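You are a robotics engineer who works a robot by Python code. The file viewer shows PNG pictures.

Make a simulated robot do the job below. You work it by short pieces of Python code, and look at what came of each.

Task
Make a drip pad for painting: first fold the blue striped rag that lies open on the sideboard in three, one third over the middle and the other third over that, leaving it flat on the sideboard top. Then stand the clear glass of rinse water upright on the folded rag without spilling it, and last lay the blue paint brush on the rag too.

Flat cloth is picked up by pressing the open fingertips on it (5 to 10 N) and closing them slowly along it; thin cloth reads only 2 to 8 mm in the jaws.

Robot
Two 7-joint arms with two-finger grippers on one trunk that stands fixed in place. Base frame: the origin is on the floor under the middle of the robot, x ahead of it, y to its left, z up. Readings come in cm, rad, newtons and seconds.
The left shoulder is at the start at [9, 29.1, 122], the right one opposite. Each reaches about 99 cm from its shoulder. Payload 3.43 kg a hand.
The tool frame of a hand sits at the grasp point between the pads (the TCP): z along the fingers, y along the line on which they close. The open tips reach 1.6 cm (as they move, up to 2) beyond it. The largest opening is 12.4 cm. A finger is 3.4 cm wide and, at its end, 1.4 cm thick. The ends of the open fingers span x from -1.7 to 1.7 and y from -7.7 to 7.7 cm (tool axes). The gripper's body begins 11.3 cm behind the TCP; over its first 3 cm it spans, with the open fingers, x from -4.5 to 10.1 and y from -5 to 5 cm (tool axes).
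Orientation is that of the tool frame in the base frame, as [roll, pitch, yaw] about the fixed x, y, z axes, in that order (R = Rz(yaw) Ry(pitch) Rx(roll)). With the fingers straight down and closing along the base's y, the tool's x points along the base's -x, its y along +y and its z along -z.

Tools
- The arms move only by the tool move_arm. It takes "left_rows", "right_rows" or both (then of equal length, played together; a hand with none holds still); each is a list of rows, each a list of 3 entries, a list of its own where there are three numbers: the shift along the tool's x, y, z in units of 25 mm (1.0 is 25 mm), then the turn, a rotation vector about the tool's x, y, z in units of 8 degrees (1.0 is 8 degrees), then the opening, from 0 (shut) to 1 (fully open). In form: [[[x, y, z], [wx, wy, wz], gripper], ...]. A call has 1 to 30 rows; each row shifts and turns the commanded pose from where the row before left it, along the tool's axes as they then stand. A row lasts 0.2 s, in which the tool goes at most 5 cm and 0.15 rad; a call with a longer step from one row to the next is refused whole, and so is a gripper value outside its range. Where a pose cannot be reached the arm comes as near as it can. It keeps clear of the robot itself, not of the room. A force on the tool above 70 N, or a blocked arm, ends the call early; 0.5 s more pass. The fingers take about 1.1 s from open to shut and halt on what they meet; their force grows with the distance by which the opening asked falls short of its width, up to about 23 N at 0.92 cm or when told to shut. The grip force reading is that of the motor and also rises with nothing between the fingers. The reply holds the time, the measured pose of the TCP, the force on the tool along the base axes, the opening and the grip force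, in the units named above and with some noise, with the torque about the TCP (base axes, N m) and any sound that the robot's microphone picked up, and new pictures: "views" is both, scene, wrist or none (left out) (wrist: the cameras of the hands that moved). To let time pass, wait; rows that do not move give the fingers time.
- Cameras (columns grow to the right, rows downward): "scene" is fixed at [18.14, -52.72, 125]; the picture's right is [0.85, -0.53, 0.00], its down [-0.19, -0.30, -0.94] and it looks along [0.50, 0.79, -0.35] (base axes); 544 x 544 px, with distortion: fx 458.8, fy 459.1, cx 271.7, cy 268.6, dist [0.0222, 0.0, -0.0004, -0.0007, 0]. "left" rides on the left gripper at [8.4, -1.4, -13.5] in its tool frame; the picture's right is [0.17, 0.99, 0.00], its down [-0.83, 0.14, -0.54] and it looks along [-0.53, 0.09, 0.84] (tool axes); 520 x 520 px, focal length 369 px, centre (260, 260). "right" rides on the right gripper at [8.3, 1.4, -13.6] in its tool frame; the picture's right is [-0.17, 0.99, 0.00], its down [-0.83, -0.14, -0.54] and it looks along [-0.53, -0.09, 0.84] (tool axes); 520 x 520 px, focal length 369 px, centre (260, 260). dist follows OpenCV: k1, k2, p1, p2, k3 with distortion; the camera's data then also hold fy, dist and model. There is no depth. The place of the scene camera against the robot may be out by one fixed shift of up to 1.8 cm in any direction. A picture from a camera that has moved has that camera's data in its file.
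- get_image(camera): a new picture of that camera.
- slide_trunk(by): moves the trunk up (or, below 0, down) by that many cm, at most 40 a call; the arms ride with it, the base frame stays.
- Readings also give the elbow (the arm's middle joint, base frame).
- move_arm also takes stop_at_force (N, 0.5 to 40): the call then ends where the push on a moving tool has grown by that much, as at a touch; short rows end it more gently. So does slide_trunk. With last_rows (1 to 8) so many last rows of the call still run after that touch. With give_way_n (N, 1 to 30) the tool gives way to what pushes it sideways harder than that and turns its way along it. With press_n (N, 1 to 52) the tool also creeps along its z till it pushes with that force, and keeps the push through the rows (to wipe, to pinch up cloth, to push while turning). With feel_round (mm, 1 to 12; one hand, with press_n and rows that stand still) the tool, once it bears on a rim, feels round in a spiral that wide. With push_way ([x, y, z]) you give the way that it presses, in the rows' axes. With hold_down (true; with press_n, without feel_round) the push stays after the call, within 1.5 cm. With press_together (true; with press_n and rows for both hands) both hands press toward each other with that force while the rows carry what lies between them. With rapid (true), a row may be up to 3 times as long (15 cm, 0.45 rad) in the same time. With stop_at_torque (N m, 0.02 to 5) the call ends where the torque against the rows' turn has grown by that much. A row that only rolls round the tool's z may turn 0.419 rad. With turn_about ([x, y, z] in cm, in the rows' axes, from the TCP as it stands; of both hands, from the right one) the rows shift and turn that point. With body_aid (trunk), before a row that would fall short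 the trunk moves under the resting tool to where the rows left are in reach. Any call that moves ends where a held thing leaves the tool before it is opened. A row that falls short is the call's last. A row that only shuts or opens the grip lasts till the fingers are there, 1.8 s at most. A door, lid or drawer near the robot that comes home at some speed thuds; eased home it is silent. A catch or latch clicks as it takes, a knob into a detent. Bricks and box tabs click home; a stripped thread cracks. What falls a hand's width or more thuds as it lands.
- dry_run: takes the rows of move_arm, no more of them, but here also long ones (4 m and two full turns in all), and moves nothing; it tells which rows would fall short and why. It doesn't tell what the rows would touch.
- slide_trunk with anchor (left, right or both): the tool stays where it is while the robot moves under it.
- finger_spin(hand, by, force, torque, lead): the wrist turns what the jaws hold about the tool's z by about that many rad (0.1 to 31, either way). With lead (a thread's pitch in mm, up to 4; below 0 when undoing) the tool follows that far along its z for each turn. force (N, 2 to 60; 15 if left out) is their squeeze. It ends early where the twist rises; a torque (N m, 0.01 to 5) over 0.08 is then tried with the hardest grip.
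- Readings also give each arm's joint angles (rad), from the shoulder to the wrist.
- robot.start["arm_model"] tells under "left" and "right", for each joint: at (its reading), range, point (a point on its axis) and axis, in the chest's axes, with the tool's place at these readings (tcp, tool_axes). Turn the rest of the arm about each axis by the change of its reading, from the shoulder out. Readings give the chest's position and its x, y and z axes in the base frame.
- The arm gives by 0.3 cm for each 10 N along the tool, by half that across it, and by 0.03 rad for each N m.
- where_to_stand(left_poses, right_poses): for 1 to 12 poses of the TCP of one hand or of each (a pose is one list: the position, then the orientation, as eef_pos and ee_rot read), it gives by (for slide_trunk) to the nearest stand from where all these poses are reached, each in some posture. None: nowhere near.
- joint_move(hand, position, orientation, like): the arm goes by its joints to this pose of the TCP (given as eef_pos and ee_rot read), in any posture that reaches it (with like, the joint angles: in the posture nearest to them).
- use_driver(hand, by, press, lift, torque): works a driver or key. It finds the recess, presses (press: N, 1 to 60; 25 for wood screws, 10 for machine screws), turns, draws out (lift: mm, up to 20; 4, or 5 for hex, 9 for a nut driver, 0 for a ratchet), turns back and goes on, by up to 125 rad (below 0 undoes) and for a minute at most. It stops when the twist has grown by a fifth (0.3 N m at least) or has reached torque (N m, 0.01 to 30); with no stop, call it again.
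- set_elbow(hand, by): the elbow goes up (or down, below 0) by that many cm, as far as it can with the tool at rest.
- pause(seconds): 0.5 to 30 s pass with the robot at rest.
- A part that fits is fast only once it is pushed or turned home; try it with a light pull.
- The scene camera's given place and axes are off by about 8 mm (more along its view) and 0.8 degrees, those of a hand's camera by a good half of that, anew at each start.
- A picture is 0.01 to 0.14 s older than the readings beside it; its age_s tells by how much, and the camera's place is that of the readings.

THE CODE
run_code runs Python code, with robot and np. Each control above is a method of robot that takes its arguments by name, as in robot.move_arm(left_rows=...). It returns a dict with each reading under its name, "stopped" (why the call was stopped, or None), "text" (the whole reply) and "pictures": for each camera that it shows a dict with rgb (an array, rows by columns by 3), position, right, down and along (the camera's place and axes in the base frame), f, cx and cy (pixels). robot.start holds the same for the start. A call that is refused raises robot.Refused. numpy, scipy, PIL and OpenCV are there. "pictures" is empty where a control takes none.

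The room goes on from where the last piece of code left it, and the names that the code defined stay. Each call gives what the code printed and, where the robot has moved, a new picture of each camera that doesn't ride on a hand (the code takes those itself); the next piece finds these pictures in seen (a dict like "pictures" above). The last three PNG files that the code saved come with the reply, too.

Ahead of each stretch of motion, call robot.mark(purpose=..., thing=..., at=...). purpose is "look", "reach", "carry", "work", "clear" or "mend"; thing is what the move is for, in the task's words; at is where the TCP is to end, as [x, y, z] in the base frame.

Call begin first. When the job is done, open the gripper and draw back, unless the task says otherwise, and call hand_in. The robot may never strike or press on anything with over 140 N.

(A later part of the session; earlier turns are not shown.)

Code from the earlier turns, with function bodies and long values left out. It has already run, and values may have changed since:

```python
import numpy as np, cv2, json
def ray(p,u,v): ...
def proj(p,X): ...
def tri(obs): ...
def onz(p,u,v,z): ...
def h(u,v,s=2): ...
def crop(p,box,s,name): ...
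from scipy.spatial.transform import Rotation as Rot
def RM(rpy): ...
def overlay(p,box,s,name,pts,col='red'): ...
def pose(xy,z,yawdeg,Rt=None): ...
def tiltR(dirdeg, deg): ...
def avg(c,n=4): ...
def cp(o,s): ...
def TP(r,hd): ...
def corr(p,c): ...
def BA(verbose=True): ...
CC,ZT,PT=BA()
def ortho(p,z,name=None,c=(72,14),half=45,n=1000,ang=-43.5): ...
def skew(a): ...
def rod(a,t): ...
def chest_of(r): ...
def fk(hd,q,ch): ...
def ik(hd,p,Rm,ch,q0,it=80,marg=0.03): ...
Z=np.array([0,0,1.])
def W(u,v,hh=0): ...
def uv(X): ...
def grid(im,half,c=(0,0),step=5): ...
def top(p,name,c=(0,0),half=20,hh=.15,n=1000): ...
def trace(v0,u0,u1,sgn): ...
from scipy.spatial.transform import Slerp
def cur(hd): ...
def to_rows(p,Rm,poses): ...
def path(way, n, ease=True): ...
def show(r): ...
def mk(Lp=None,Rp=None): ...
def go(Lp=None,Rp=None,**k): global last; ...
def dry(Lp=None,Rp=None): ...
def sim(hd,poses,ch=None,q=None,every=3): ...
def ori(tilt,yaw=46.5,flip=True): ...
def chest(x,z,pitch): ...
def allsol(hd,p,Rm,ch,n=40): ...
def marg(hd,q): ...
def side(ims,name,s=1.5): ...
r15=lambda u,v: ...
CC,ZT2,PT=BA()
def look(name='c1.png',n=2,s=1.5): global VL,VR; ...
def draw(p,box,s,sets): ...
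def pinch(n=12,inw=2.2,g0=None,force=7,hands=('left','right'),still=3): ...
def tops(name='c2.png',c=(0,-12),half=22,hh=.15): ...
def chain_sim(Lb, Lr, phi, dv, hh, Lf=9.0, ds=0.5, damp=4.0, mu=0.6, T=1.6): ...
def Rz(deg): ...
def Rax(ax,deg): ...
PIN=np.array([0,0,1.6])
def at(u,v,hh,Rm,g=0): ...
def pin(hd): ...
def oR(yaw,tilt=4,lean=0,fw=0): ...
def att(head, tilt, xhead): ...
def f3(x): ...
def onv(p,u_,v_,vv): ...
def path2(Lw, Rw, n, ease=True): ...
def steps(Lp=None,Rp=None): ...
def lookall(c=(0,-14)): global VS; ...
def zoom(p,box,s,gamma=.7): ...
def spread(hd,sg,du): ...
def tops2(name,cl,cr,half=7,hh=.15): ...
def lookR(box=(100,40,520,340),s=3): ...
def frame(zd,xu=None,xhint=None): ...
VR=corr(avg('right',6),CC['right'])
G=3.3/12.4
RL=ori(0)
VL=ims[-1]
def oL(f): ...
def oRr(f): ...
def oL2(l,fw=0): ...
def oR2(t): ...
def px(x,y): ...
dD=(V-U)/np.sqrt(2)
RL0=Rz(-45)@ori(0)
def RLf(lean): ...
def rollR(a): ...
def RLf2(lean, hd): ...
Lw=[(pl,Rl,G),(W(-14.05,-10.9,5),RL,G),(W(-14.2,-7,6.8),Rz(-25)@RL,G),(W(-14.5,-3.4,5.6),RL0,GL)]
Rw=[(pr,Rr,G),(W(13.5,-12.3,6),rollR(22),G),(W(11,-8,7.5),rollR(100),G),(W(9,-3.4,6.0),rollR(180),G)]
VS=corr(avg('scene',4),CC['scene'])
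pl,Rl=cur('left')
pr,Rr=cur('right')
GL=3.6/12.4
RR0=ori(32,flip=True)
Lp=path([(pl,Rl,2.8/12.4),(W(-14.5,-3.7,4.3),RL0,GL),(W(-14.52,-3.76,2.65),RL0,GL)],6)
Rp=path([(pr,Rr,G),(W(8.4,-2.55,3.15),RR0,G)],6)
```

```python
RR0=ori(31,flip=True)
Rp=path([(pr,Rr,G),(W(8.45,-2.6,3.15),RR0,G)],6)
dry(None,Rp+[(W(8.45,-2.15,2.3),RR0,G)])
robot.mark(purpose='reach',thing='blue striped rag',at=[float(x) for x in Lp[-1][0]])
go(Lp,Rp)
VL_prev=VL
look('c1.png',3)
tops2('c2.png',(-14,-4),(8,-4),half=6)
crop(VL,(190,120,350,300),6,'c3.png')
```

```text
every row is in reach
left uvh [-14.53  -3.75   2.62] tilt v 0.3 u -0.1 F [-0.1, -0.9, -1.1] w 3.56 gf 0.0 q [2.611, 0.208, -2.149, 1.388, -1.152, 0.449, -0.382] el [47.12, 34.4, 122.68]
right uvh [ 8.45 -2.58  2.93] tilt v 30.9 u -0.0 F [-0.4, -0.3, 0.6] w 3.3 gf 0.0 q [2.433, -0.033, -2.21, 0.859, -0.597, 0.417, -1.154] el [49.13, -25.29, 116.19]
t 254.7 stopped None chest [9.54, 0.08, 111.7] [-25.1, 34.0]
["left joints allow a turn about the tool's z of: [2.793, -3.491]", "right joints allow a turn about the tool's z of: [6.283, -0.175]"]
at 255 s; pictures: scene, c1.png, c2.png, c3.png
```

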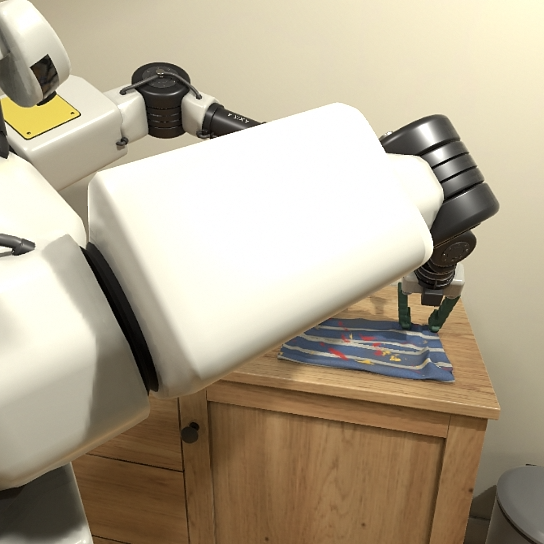

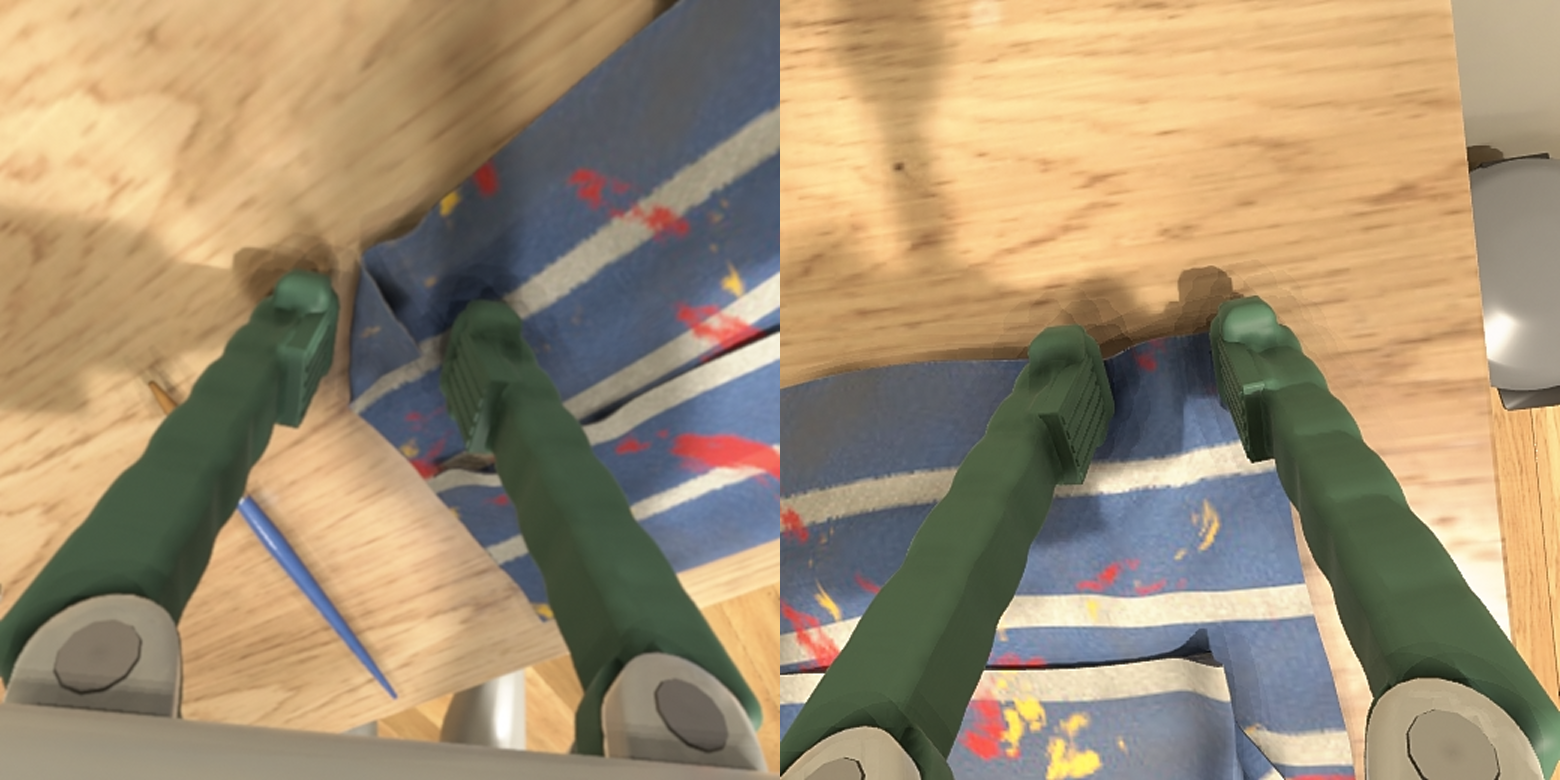

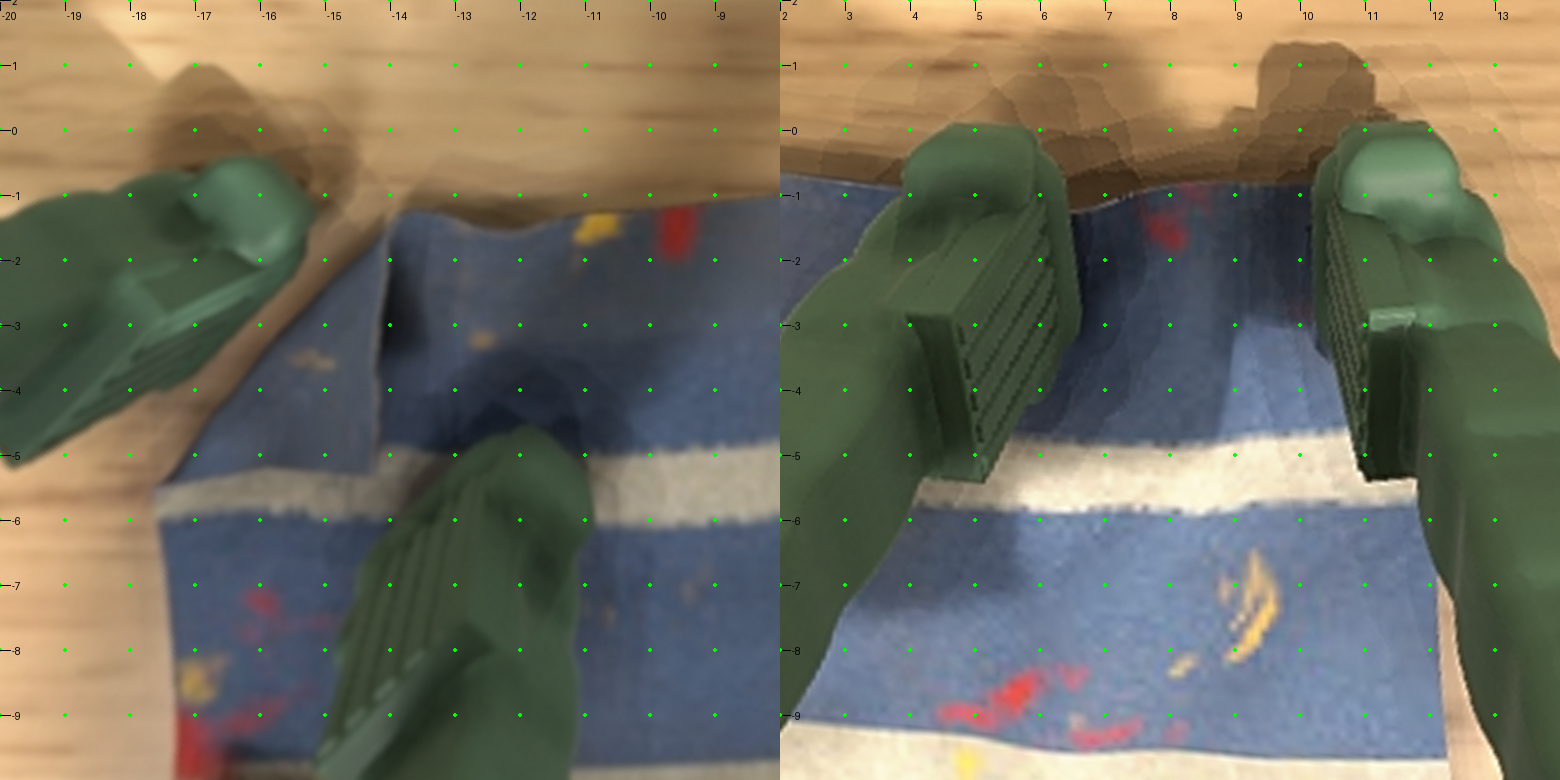

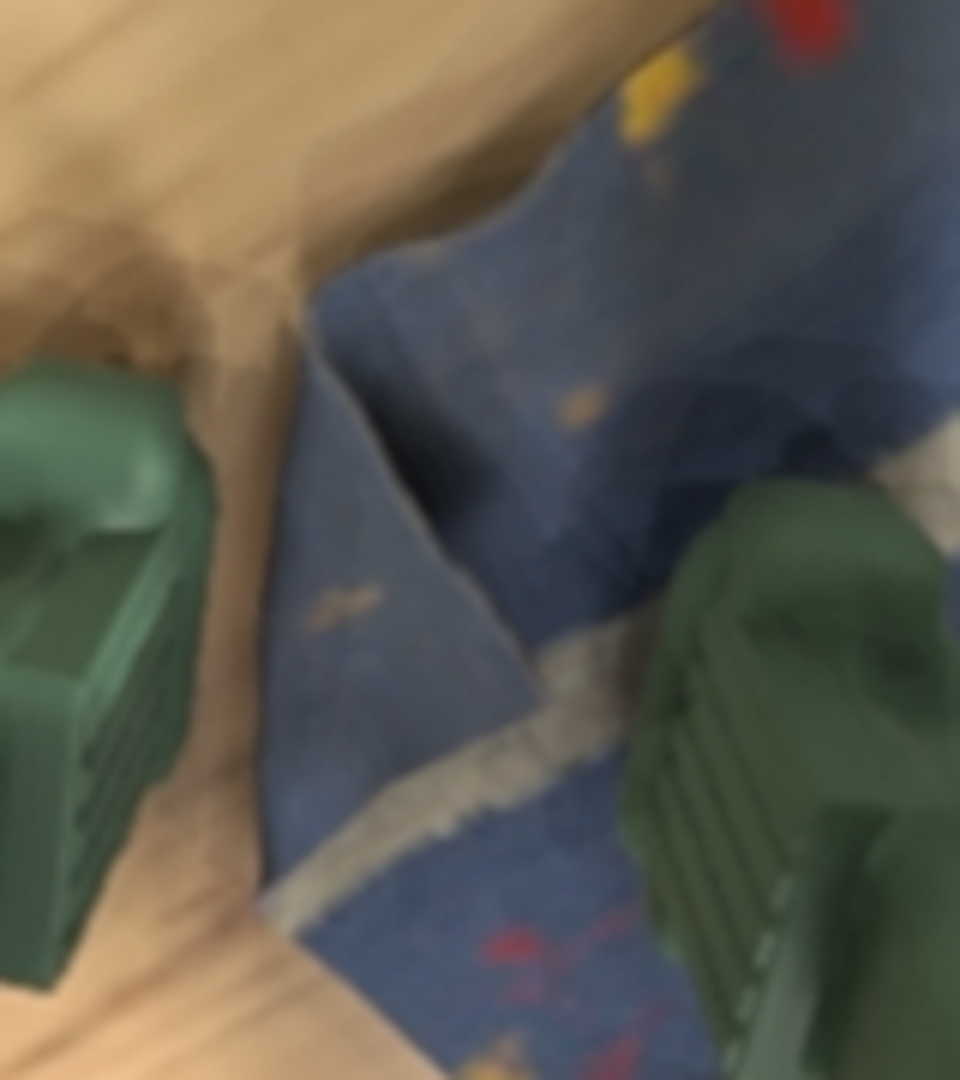

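```python
pl,Rl=cur('left')
n=9
Lp=[(pl+dD*0.95*i/n+Z*0.25*i/n,RL0,GL*(1-i/n)) for i in range(1,n+1)]
Lp+=[Lp[-1]]*2
robot.mark(purpose='work',thing='blue striped rag',at=[float(x) for x in Lp[-1][0]])
go(Lp,None)
look('c1.png',3)
crop(VL,(190,120,350,300),6,'c3.png')
```

```text
left uvh [-15.13  -3.12   2.73] tilt v -0.1 u 0.2 F [0.3, 0.1, -0.3] w 0.16 gf 22.8 q [2.613, 0.232, -2.15, 1.395, -1.148, 0.45, -0.396] el [47.33, 35.47, 123.16]
right uvh [ 8.44 -2.57  2.95] tilt v 30.9 u -0.0 F [0.7, 0.4, 0.6] w 3.3 gf 0.0 q [2.433, -0.033, -2.208, 0.859, -0.597, 0.417, -1.154] el [49.52, -25.43, 116.36]
t 256.9 stopped None chest [9.55, 0.08, 111.7] [-25.1, 34.0]
["left joints allow a turn about the tool's z of: [2.793, -3.491]"]
at 259 s; pictures: scene, c1.png, c3.png
```

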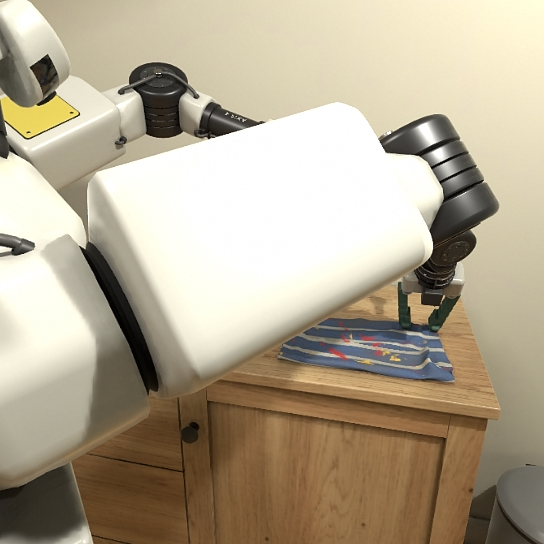

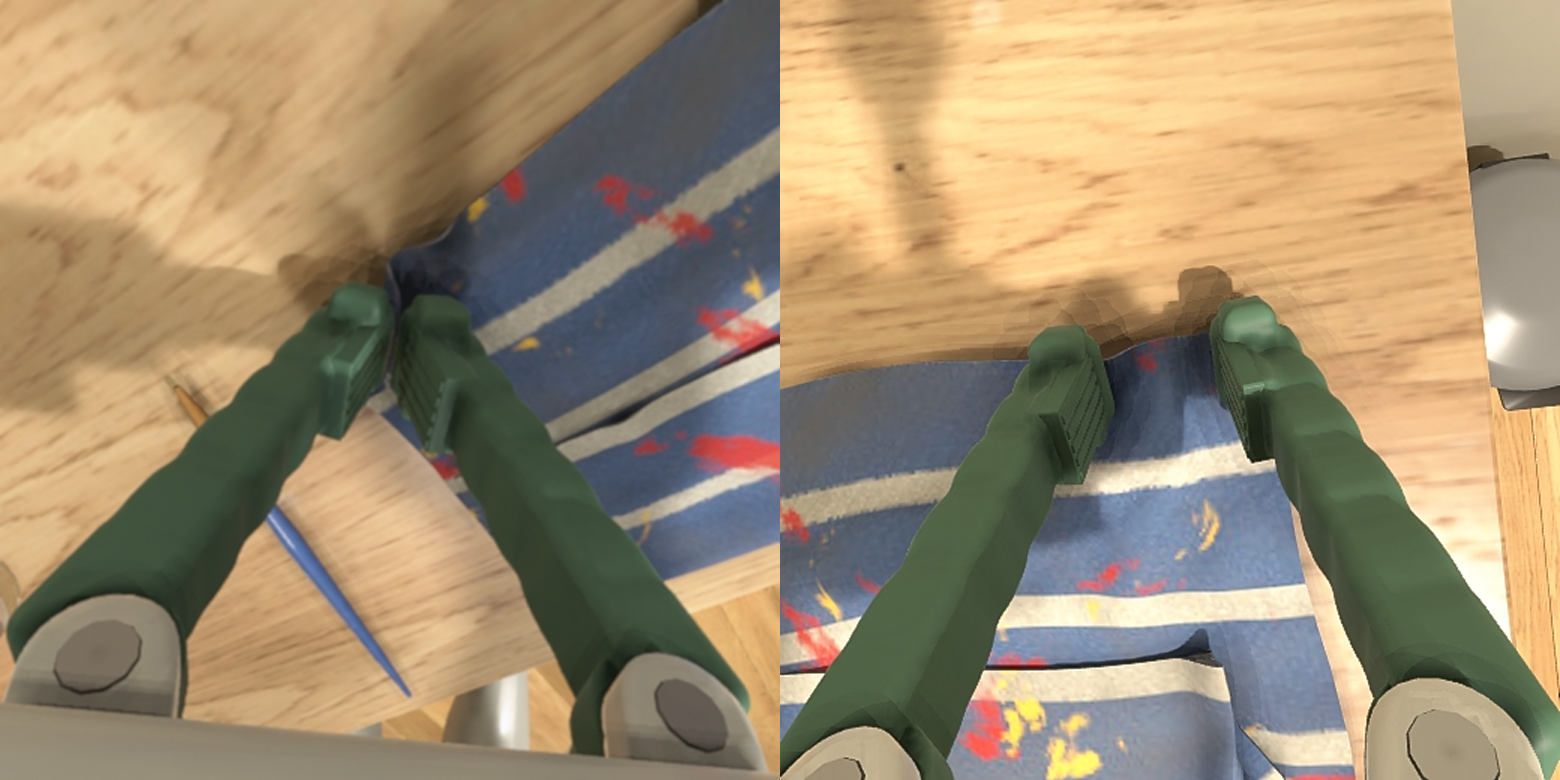

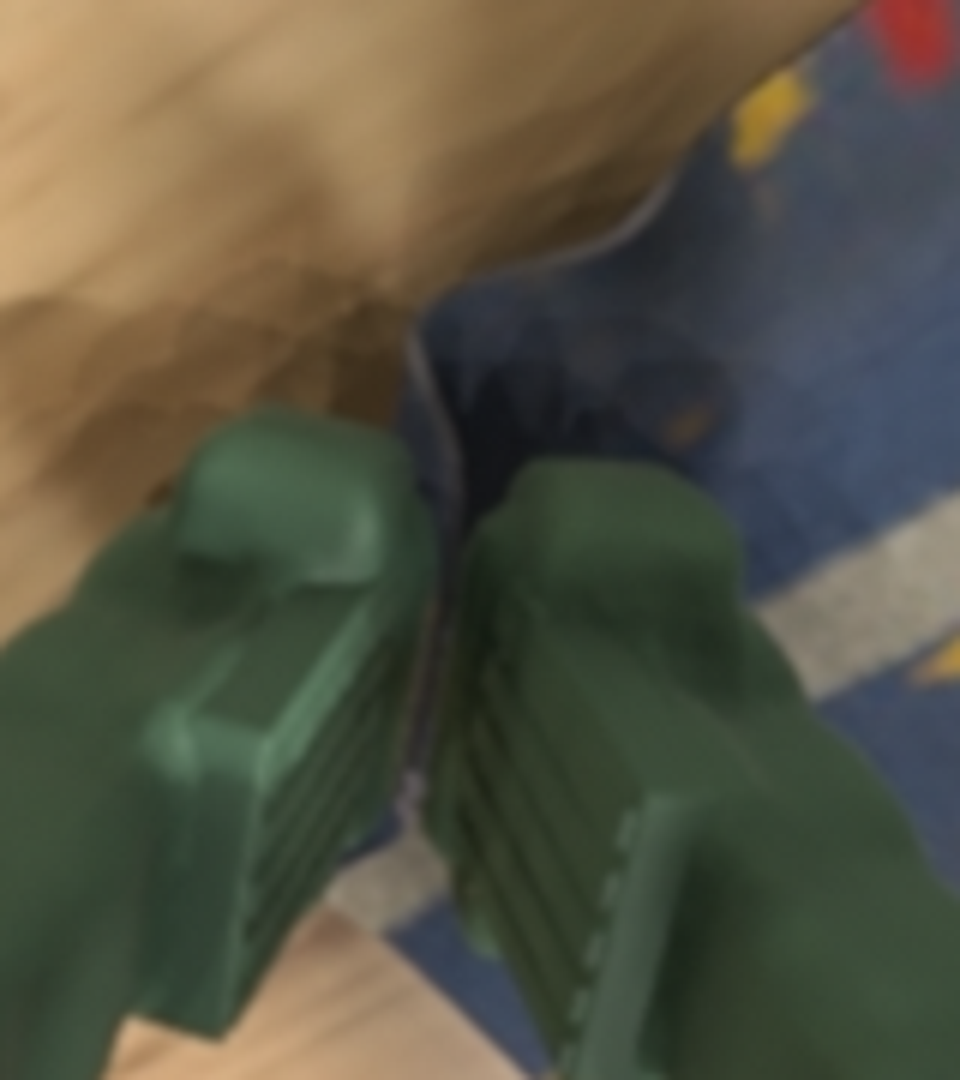

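```python
pr,Rr=cur('right')
robot.mark(purpose='work',thing='blue striped rag',at=[float(x) for x in W(7.05,-2.1,2.3)])
go(None,[(pr,Rr,G)]*5,press_n=6.5)
look('c1.png',1); tops2('c2.png',(-14,-4),(8,-4),half=6)
pinch(n=9,inw=1.4,force=6.5,still=2,hands=('right',))
look('c1.png',2); tops2('c3.png',(-14,-4),(8,-4),half=6)
print(pin('left'),pin('right'))
```

```text
left uvh [-15.31  -3.16   2.74] tilt v -0.1 u 0.2 F [-0.5, -0.4, 0.1] w 0.16 gf 22.8 q [2.613, 0.232, -2.15, 1.396, -1.148, 0.45, -0.396] el [47.07, 35.14, 123.06]
right uvh [ 8.37 -2.26  2.65] tilt v 31.1 u 0.4 F [-0.2, 0.4, 5.1] w 3.3 gf 0.2 q [2.423, -0.045, -2.215, 0.834, -0.592, 0.419, -1.157] el [49.2, -24.97, 115.98]
t 260.0 stopped None chest [9.47, 0.09, 111.57] [-25.1, 34.0]
["right joints allow a turn about the tool's z of: [6.283, 0.0]"]
left uvh [-15.29  -3.16   2.75] tilt v -0.1 u 0.1 F [-1.0, 0.4, 0.1] w 0.16 gf 23.0 q [2.613, 0.232, -2.149, 1.396, -1.148, 0.449, -0.396] el [47.33, 35.17, 123.02]
right uvh [ 7.21 -1.95  2.24] tilt v 31.5 u 0.6 F [0.9, -1.6, 7.3] w 0.24 gf 11.8 q [2.424, -0.047, -2.199, 0.873, -0.595, 0.377, -1.145] el [49.08, -24.89, 116.22]
t 270.0 stopped None chest [9.47, 0.09, 111.57] [-25.1, 34.0]
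["right joints allow a turn about the tool's z of: [6.283, 0.0]"]
[-15.29  -3.17   1.15] [ 7.23 -1.12  0.88]
at 270 s; pictures: scene, c2.png, c1.png, c3.png
```

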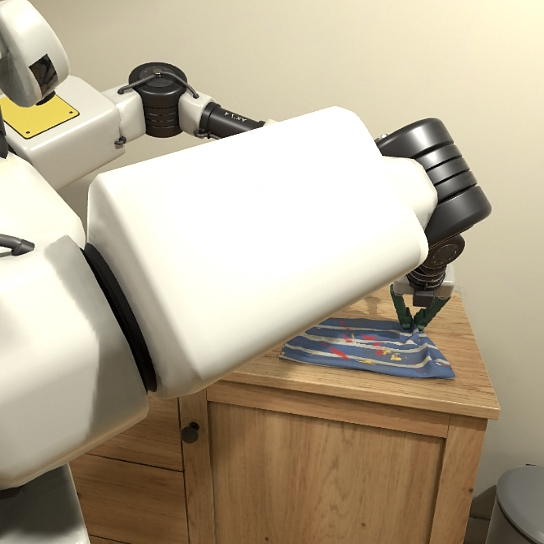

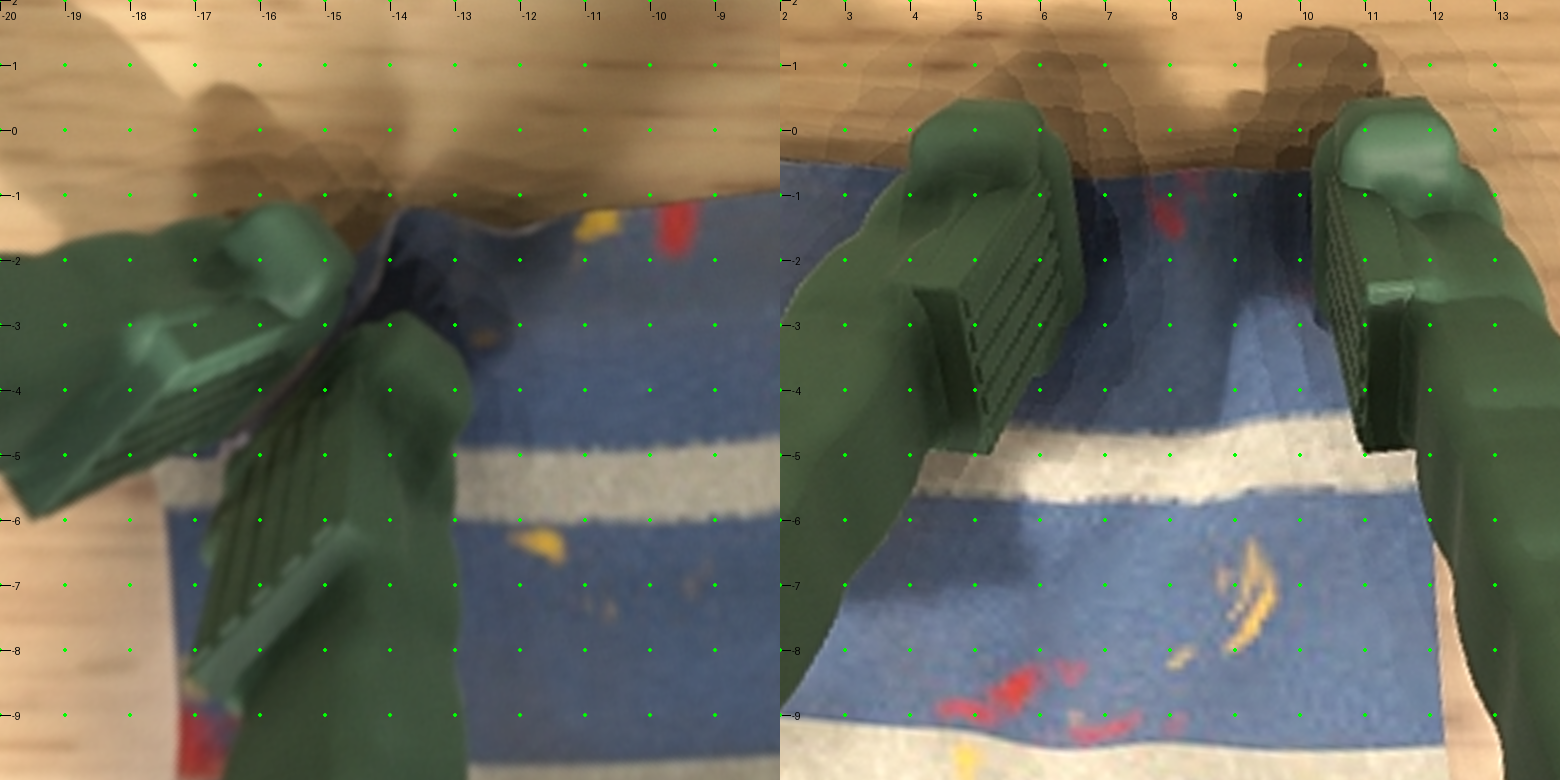

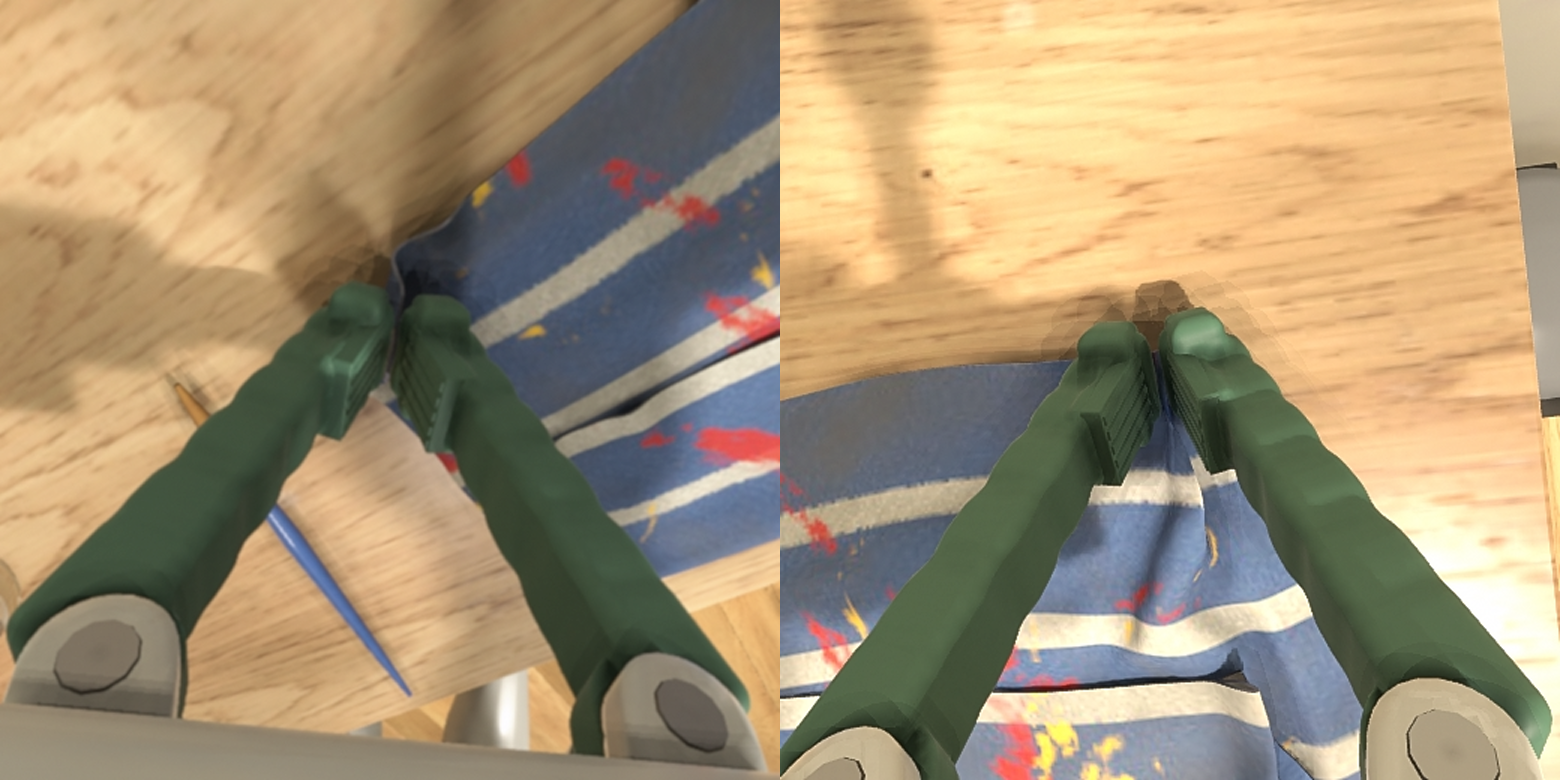

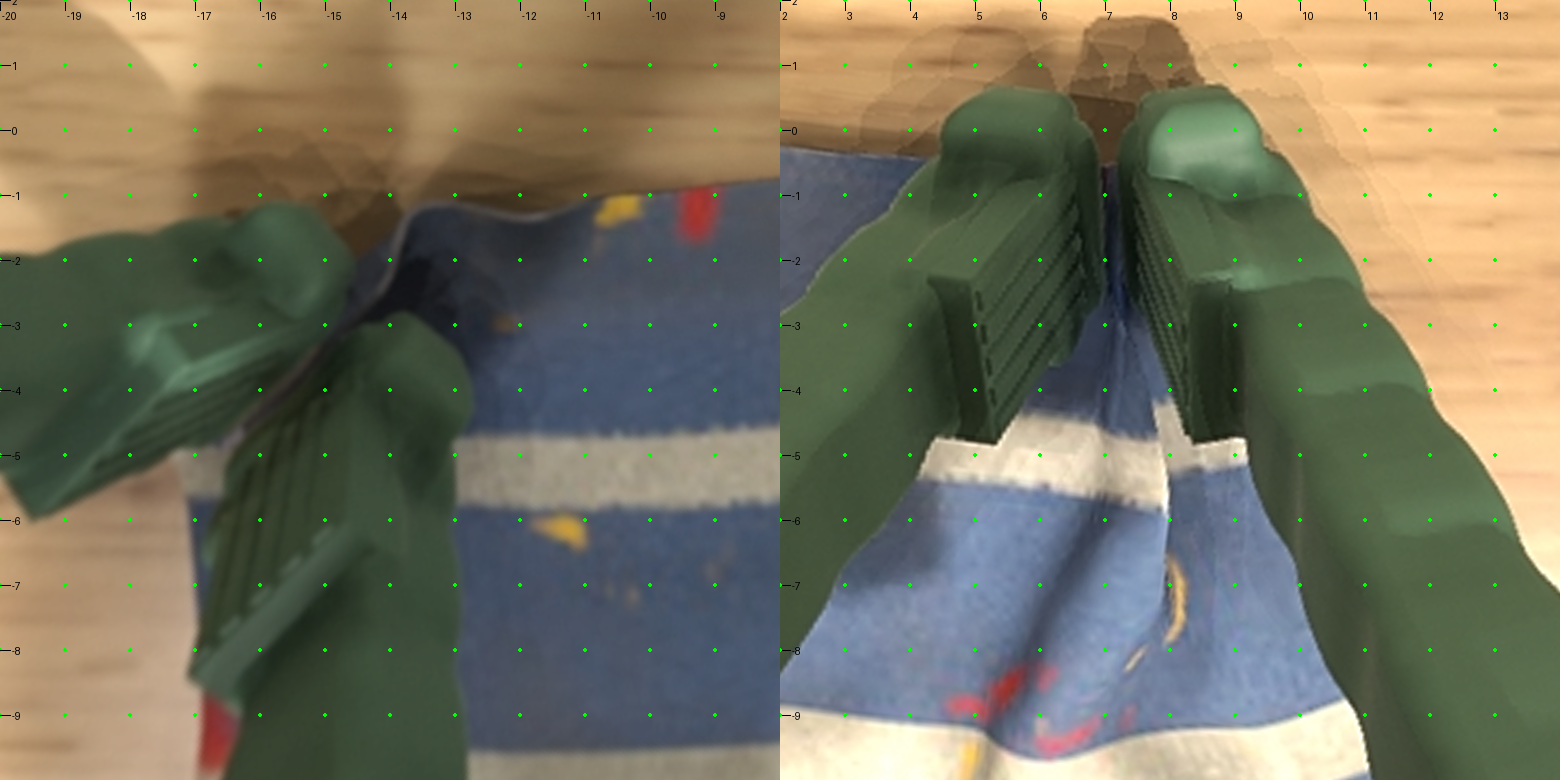

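```python
pl,Rl=cur('left'); pr,Rr=cur('right')
Rf,an=RLf2(50,25); sl=Slerp([0,1],Rot.from_matrix([RL0,Rf]))
AXv,AXh=-10.4,0.5
def wr_(be,ga,r=5.9,u=7.3):
    b,g=np.radians([be,ga]); e=np.array([AXv,AXh])+r*np.array([np.cos(g),np.sin(g)])+4*np.array([np.cos(b),np.sin(b)])
    q=e-0.6*np.array([np.cos(b),np.sin(b)])+0.7*np.array([-np.sin(b),np.cos(b)])
    return at(u,q[0],q[1],ori(31+be,flip=True))
def wl_(al,f,r,u):
    a=np.radians(al); return at(u,AXv+r*np.cos(a),AXh+r*np.sin(a),sl(f).as_matrix())
Lw=[(pl,Rl,0),wl_(28,.14,7.2,-15.3),wl_(60,.35,7.0,-15.35),wl_(92,.57,7.0,-15.4),wl_(122,.78,7.2,-15.5)]
Rw=[(pr,Rr,0),wr_(20,20,5.5),wr_(40,56,5.2),wr_(56,92,5.2),wr_(69,124,5.6)]
Lw2=[Lw[-1],wl_(142,.91,7.4,-15.5),wl_(158,1,7.6,-15.5)]
Rw2=[Rw[-1],wr_(78,141,5.9),wr_(84,152,6.0)]
for a,b in zip(Lw+Lw2[1:],Rw+Rw2[1:]):
    A=uv(a[0]+a[1]@PIN);B=uv(b[0]+b[1]@PIN); print(A,B,round(np.linalg.norm(A-B),2))
Lp,Rp=path2(Lw,Rw,18); c,d=path2(Lw2,Rw2,8)
dry(Lp+c,Rp+d); print(steps(Lp,Rp))
```

```text
[-15.29  -3.17   1.15] [ 7.23 -1.12  0.88] 22.61
[-15.3   -4.04   3.88] [ 7.3  -2.28  4.2 ] 22.67
[-15.35  -6.9    6.56] [ 7.3  -5.34  7.53] 22.72
[-15.4  -10.64   7.5 ] [ 7.3  -9.26  8.91] 22.79
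[-15.5  -14.22   6.61] [  7.3  -12.97   8.57] 22.92
[-15.5  -16.23   5.06] [  7.3  -14.96   7.68] 22.99
[-15.5  -17.45   3.35] [  7.3  -16.04   6.77] 23.1
every row is in reach
[(1.04, 0.098), (1.1, 0.086)]
at 270 s; pictures: scene
```

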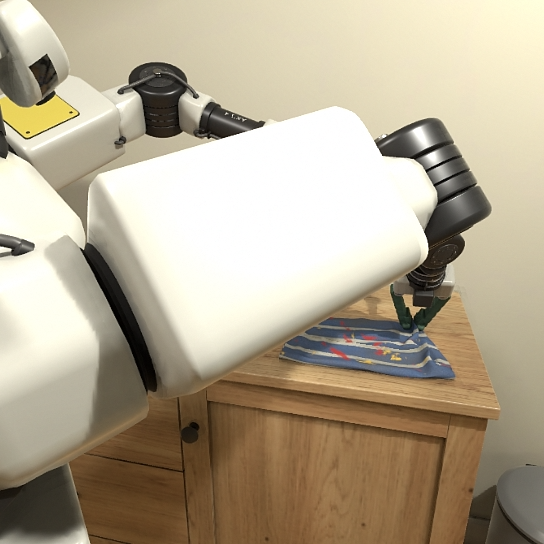

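```python
Rw=[(pr,Rr,0),wr_(20,20,5.5),wr_(39,56,5.2),wr_(54,92,5.2),wr_(66,125,5.6)]
Lp,Rp=path2(Lw,Rw,18); dry(Lp,Rp)
robot.mark(purpose='work',thing='blue striped rag',at=[float(x) for x in Lw[-1][0]])
go(Lp,Rp)
look('c1.png',2)
VS=corr(avg('scene',3),CC['scene']); crop(VS,(240,260,500,430),6,'c2.png')
print(pin('left'),pin('right'))
```

```text
every row is in reach
left uvh [-16.31 -14.82   7.89] tilt v 27.8 u 31.5 F [0.4, 0.4, -0.5] w 0.16 gf 23.4 q [2.78, 0.166, -2.042, 2.264, -1.21, -0.475, -0.834] el [45.04, 32.56, 129.16]
right uvh [  7.22 -14.53   7.93] tilt v 96.7 u -0.1 F [-0.5, 0.2, -0.7] w 0.24 gf 11.6 q [1.995, 0.623, -2.091, 1.62, 0.805, -0.131, -1.806] el [43.13, -49.18, 100.57]
t 274.3 stopped None chest [9.65, 0.02, 111.36] [-25.1, 34.0]
["left joints allow a turn about the tool's z of: [2.094, -3.84]", "right joints allow a turn about the tool's z of: [5.934, -1.396]"]
[-15.47 -14.18   6.68] [  7.21 -12.95   8.12]
at 277 s; pictures: scene, c1.png, c2.png
```

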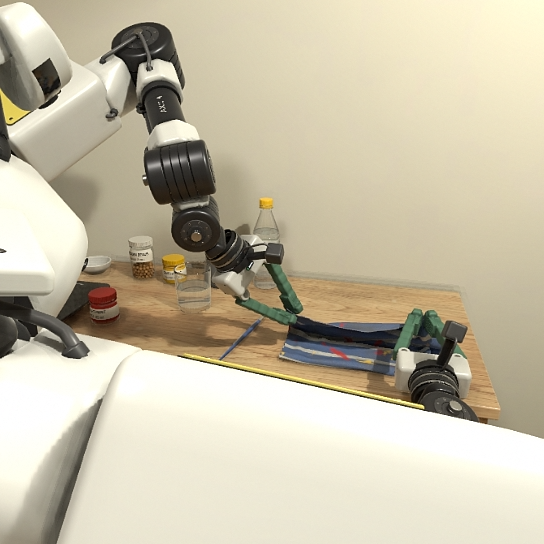

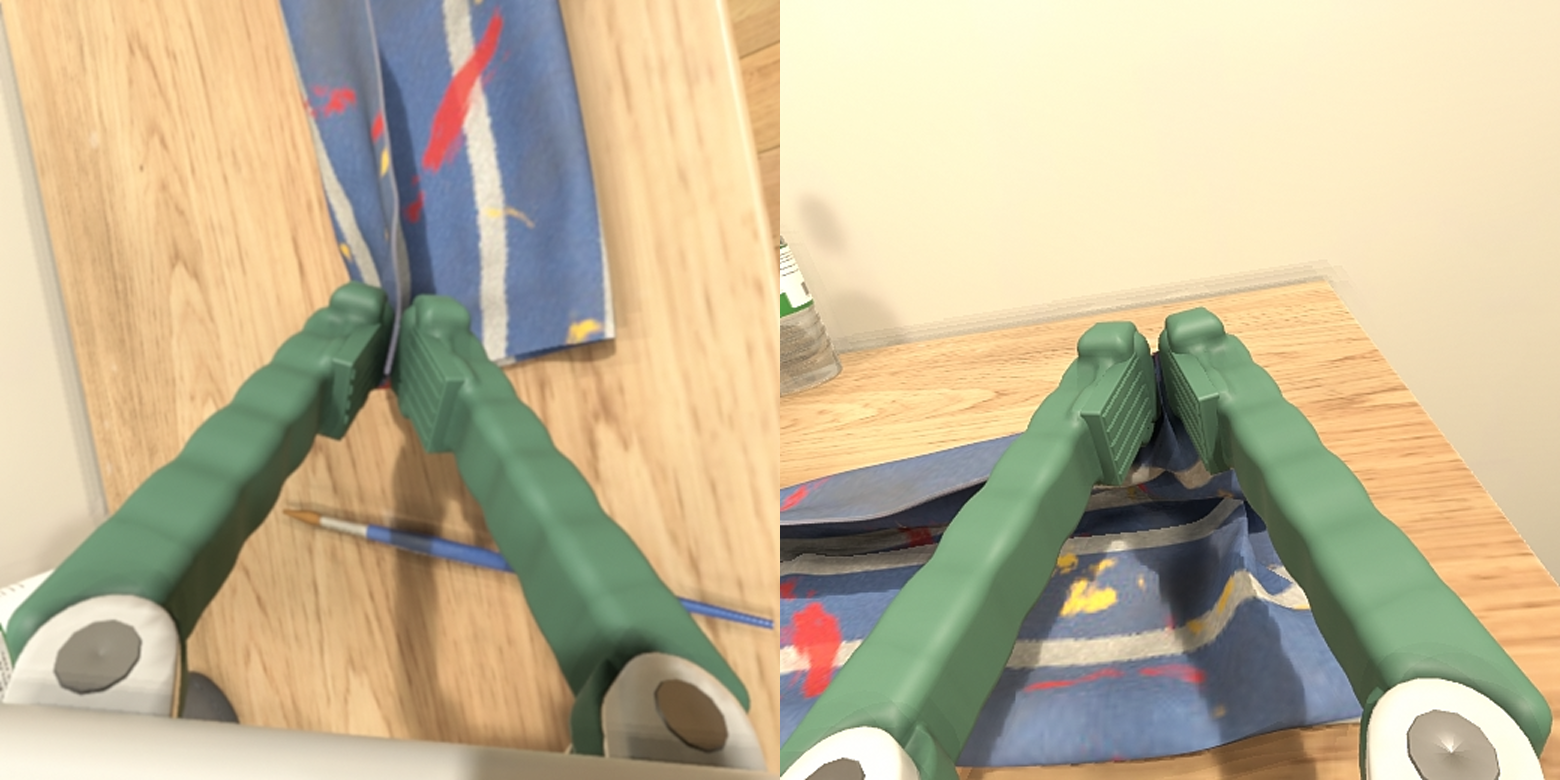

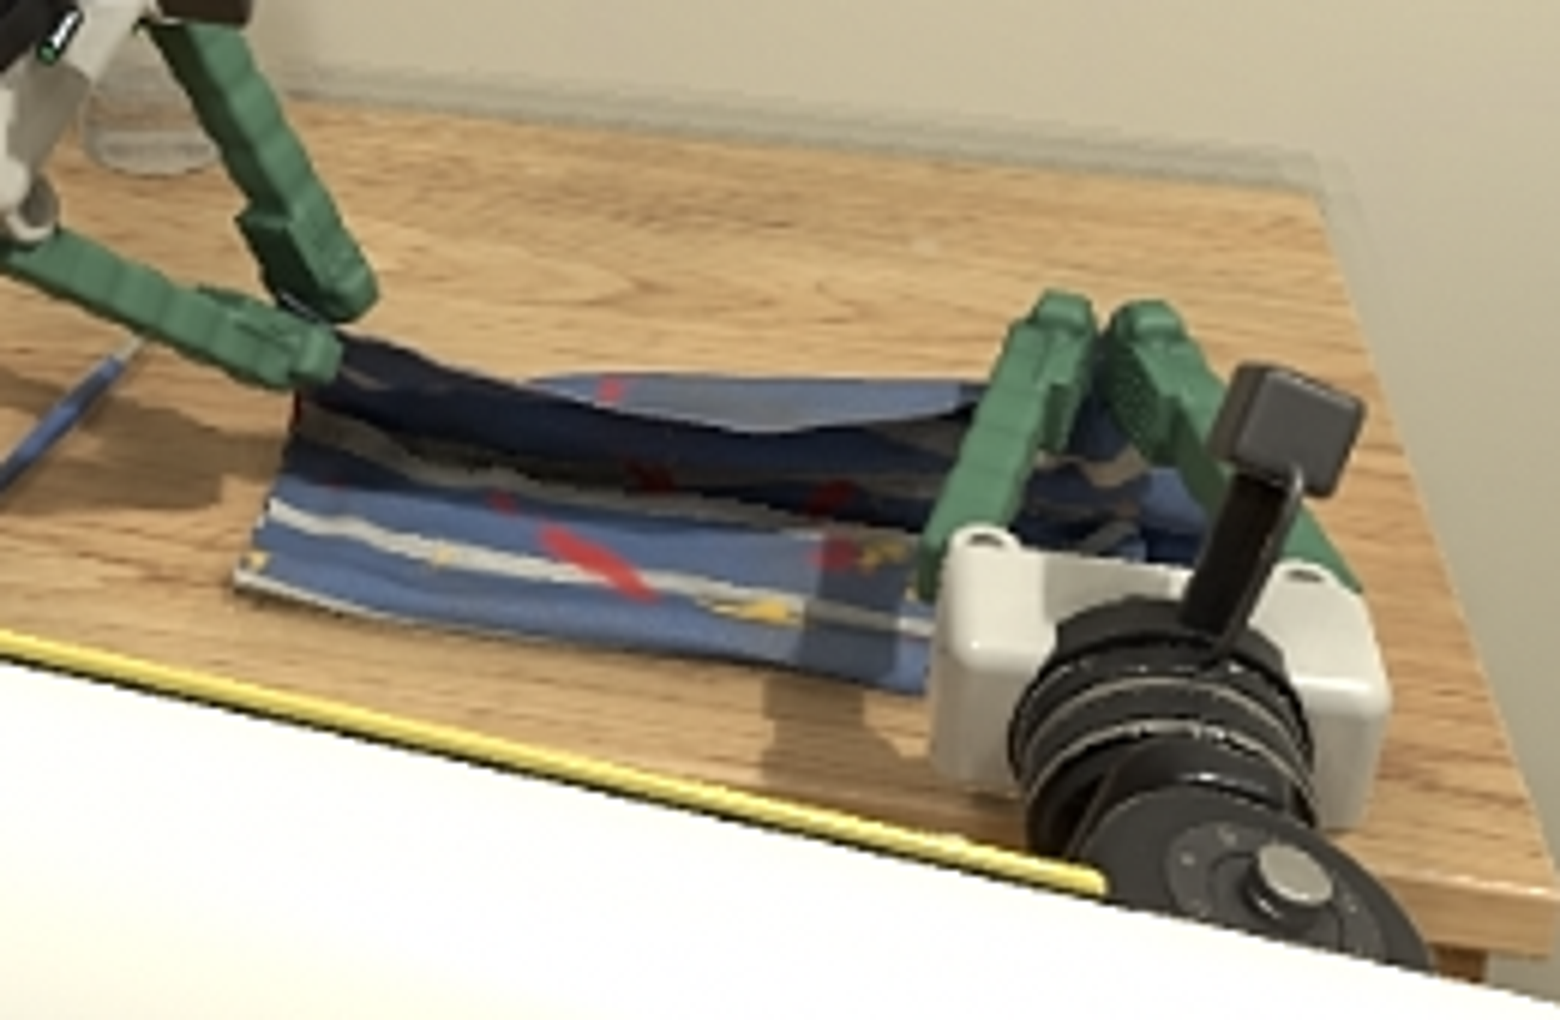

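```python
pl,Rl=cur('left'); pr,Rr=cur('right')
Lw2=[(pl,Rl,0),wl_(143,.91,7.4,-15.5),wl_(160,1,7.6,-15.5)]
Rw2=[(pr,Rr,0),wr_(74,143,5.9),wr_(83,153,6.0)]
Lp,Rp=path2(Lw2,Rw2,8); dry(Lp,Rp); print(steps(Lp,Rp))
robot.mark(purpose='work',thing='blue striped rag',at=[float(x) for x in Lw2[-1][0]])
go(Lp,Rp,stop_at_force=6)
look('c1.png',2)
VS=corr(avg('scene',3),CC['scene']); crop(VS,(240,260,500,430),6,'c2.png')
top(VL,'c3.png',c=(-6,-14),half=14,hh=.6)
print(pin('left'),pin('right'))
```

```text
every row is in reach
[(0.69, 0.061), (0.48, 0.049)]
left uvh [-16.57 -18.16   4.07] tilt v 27.2 u 44.1 F [-0.3, -0.8, -0.5] w 0.16 gf 23.0 q [2.656, 0.093, -2.149, 2.377, -1.211, -0.892, -1.037] el [47.09, 29.78, 124.38]
right uvh [  7.2  -17.49   6.09] tilt v 113.9 u 0.1 F [0.0, 0.1, 0.6] w 0.24 gf 11.4 q [1.73, 0.529, -2.005, 1.36, 1.168, 0.112, -1.838] el [40.9, -45.99, 92.02]
t 283.3 stopped None chest [9.65, 0.0, 111.36] [-25.1, 34.0]
["left joints allow a turn about the tool's z of: [1.92, -4.014]", "right joints allow a turn about the tool's z of: [6.109, -1.222]"]
[-15.45 -17.64   3.05] [  7.2  -16.03   6.74]
at 286 s; pictures: scene, c1.png, c2.png, c3.png
```

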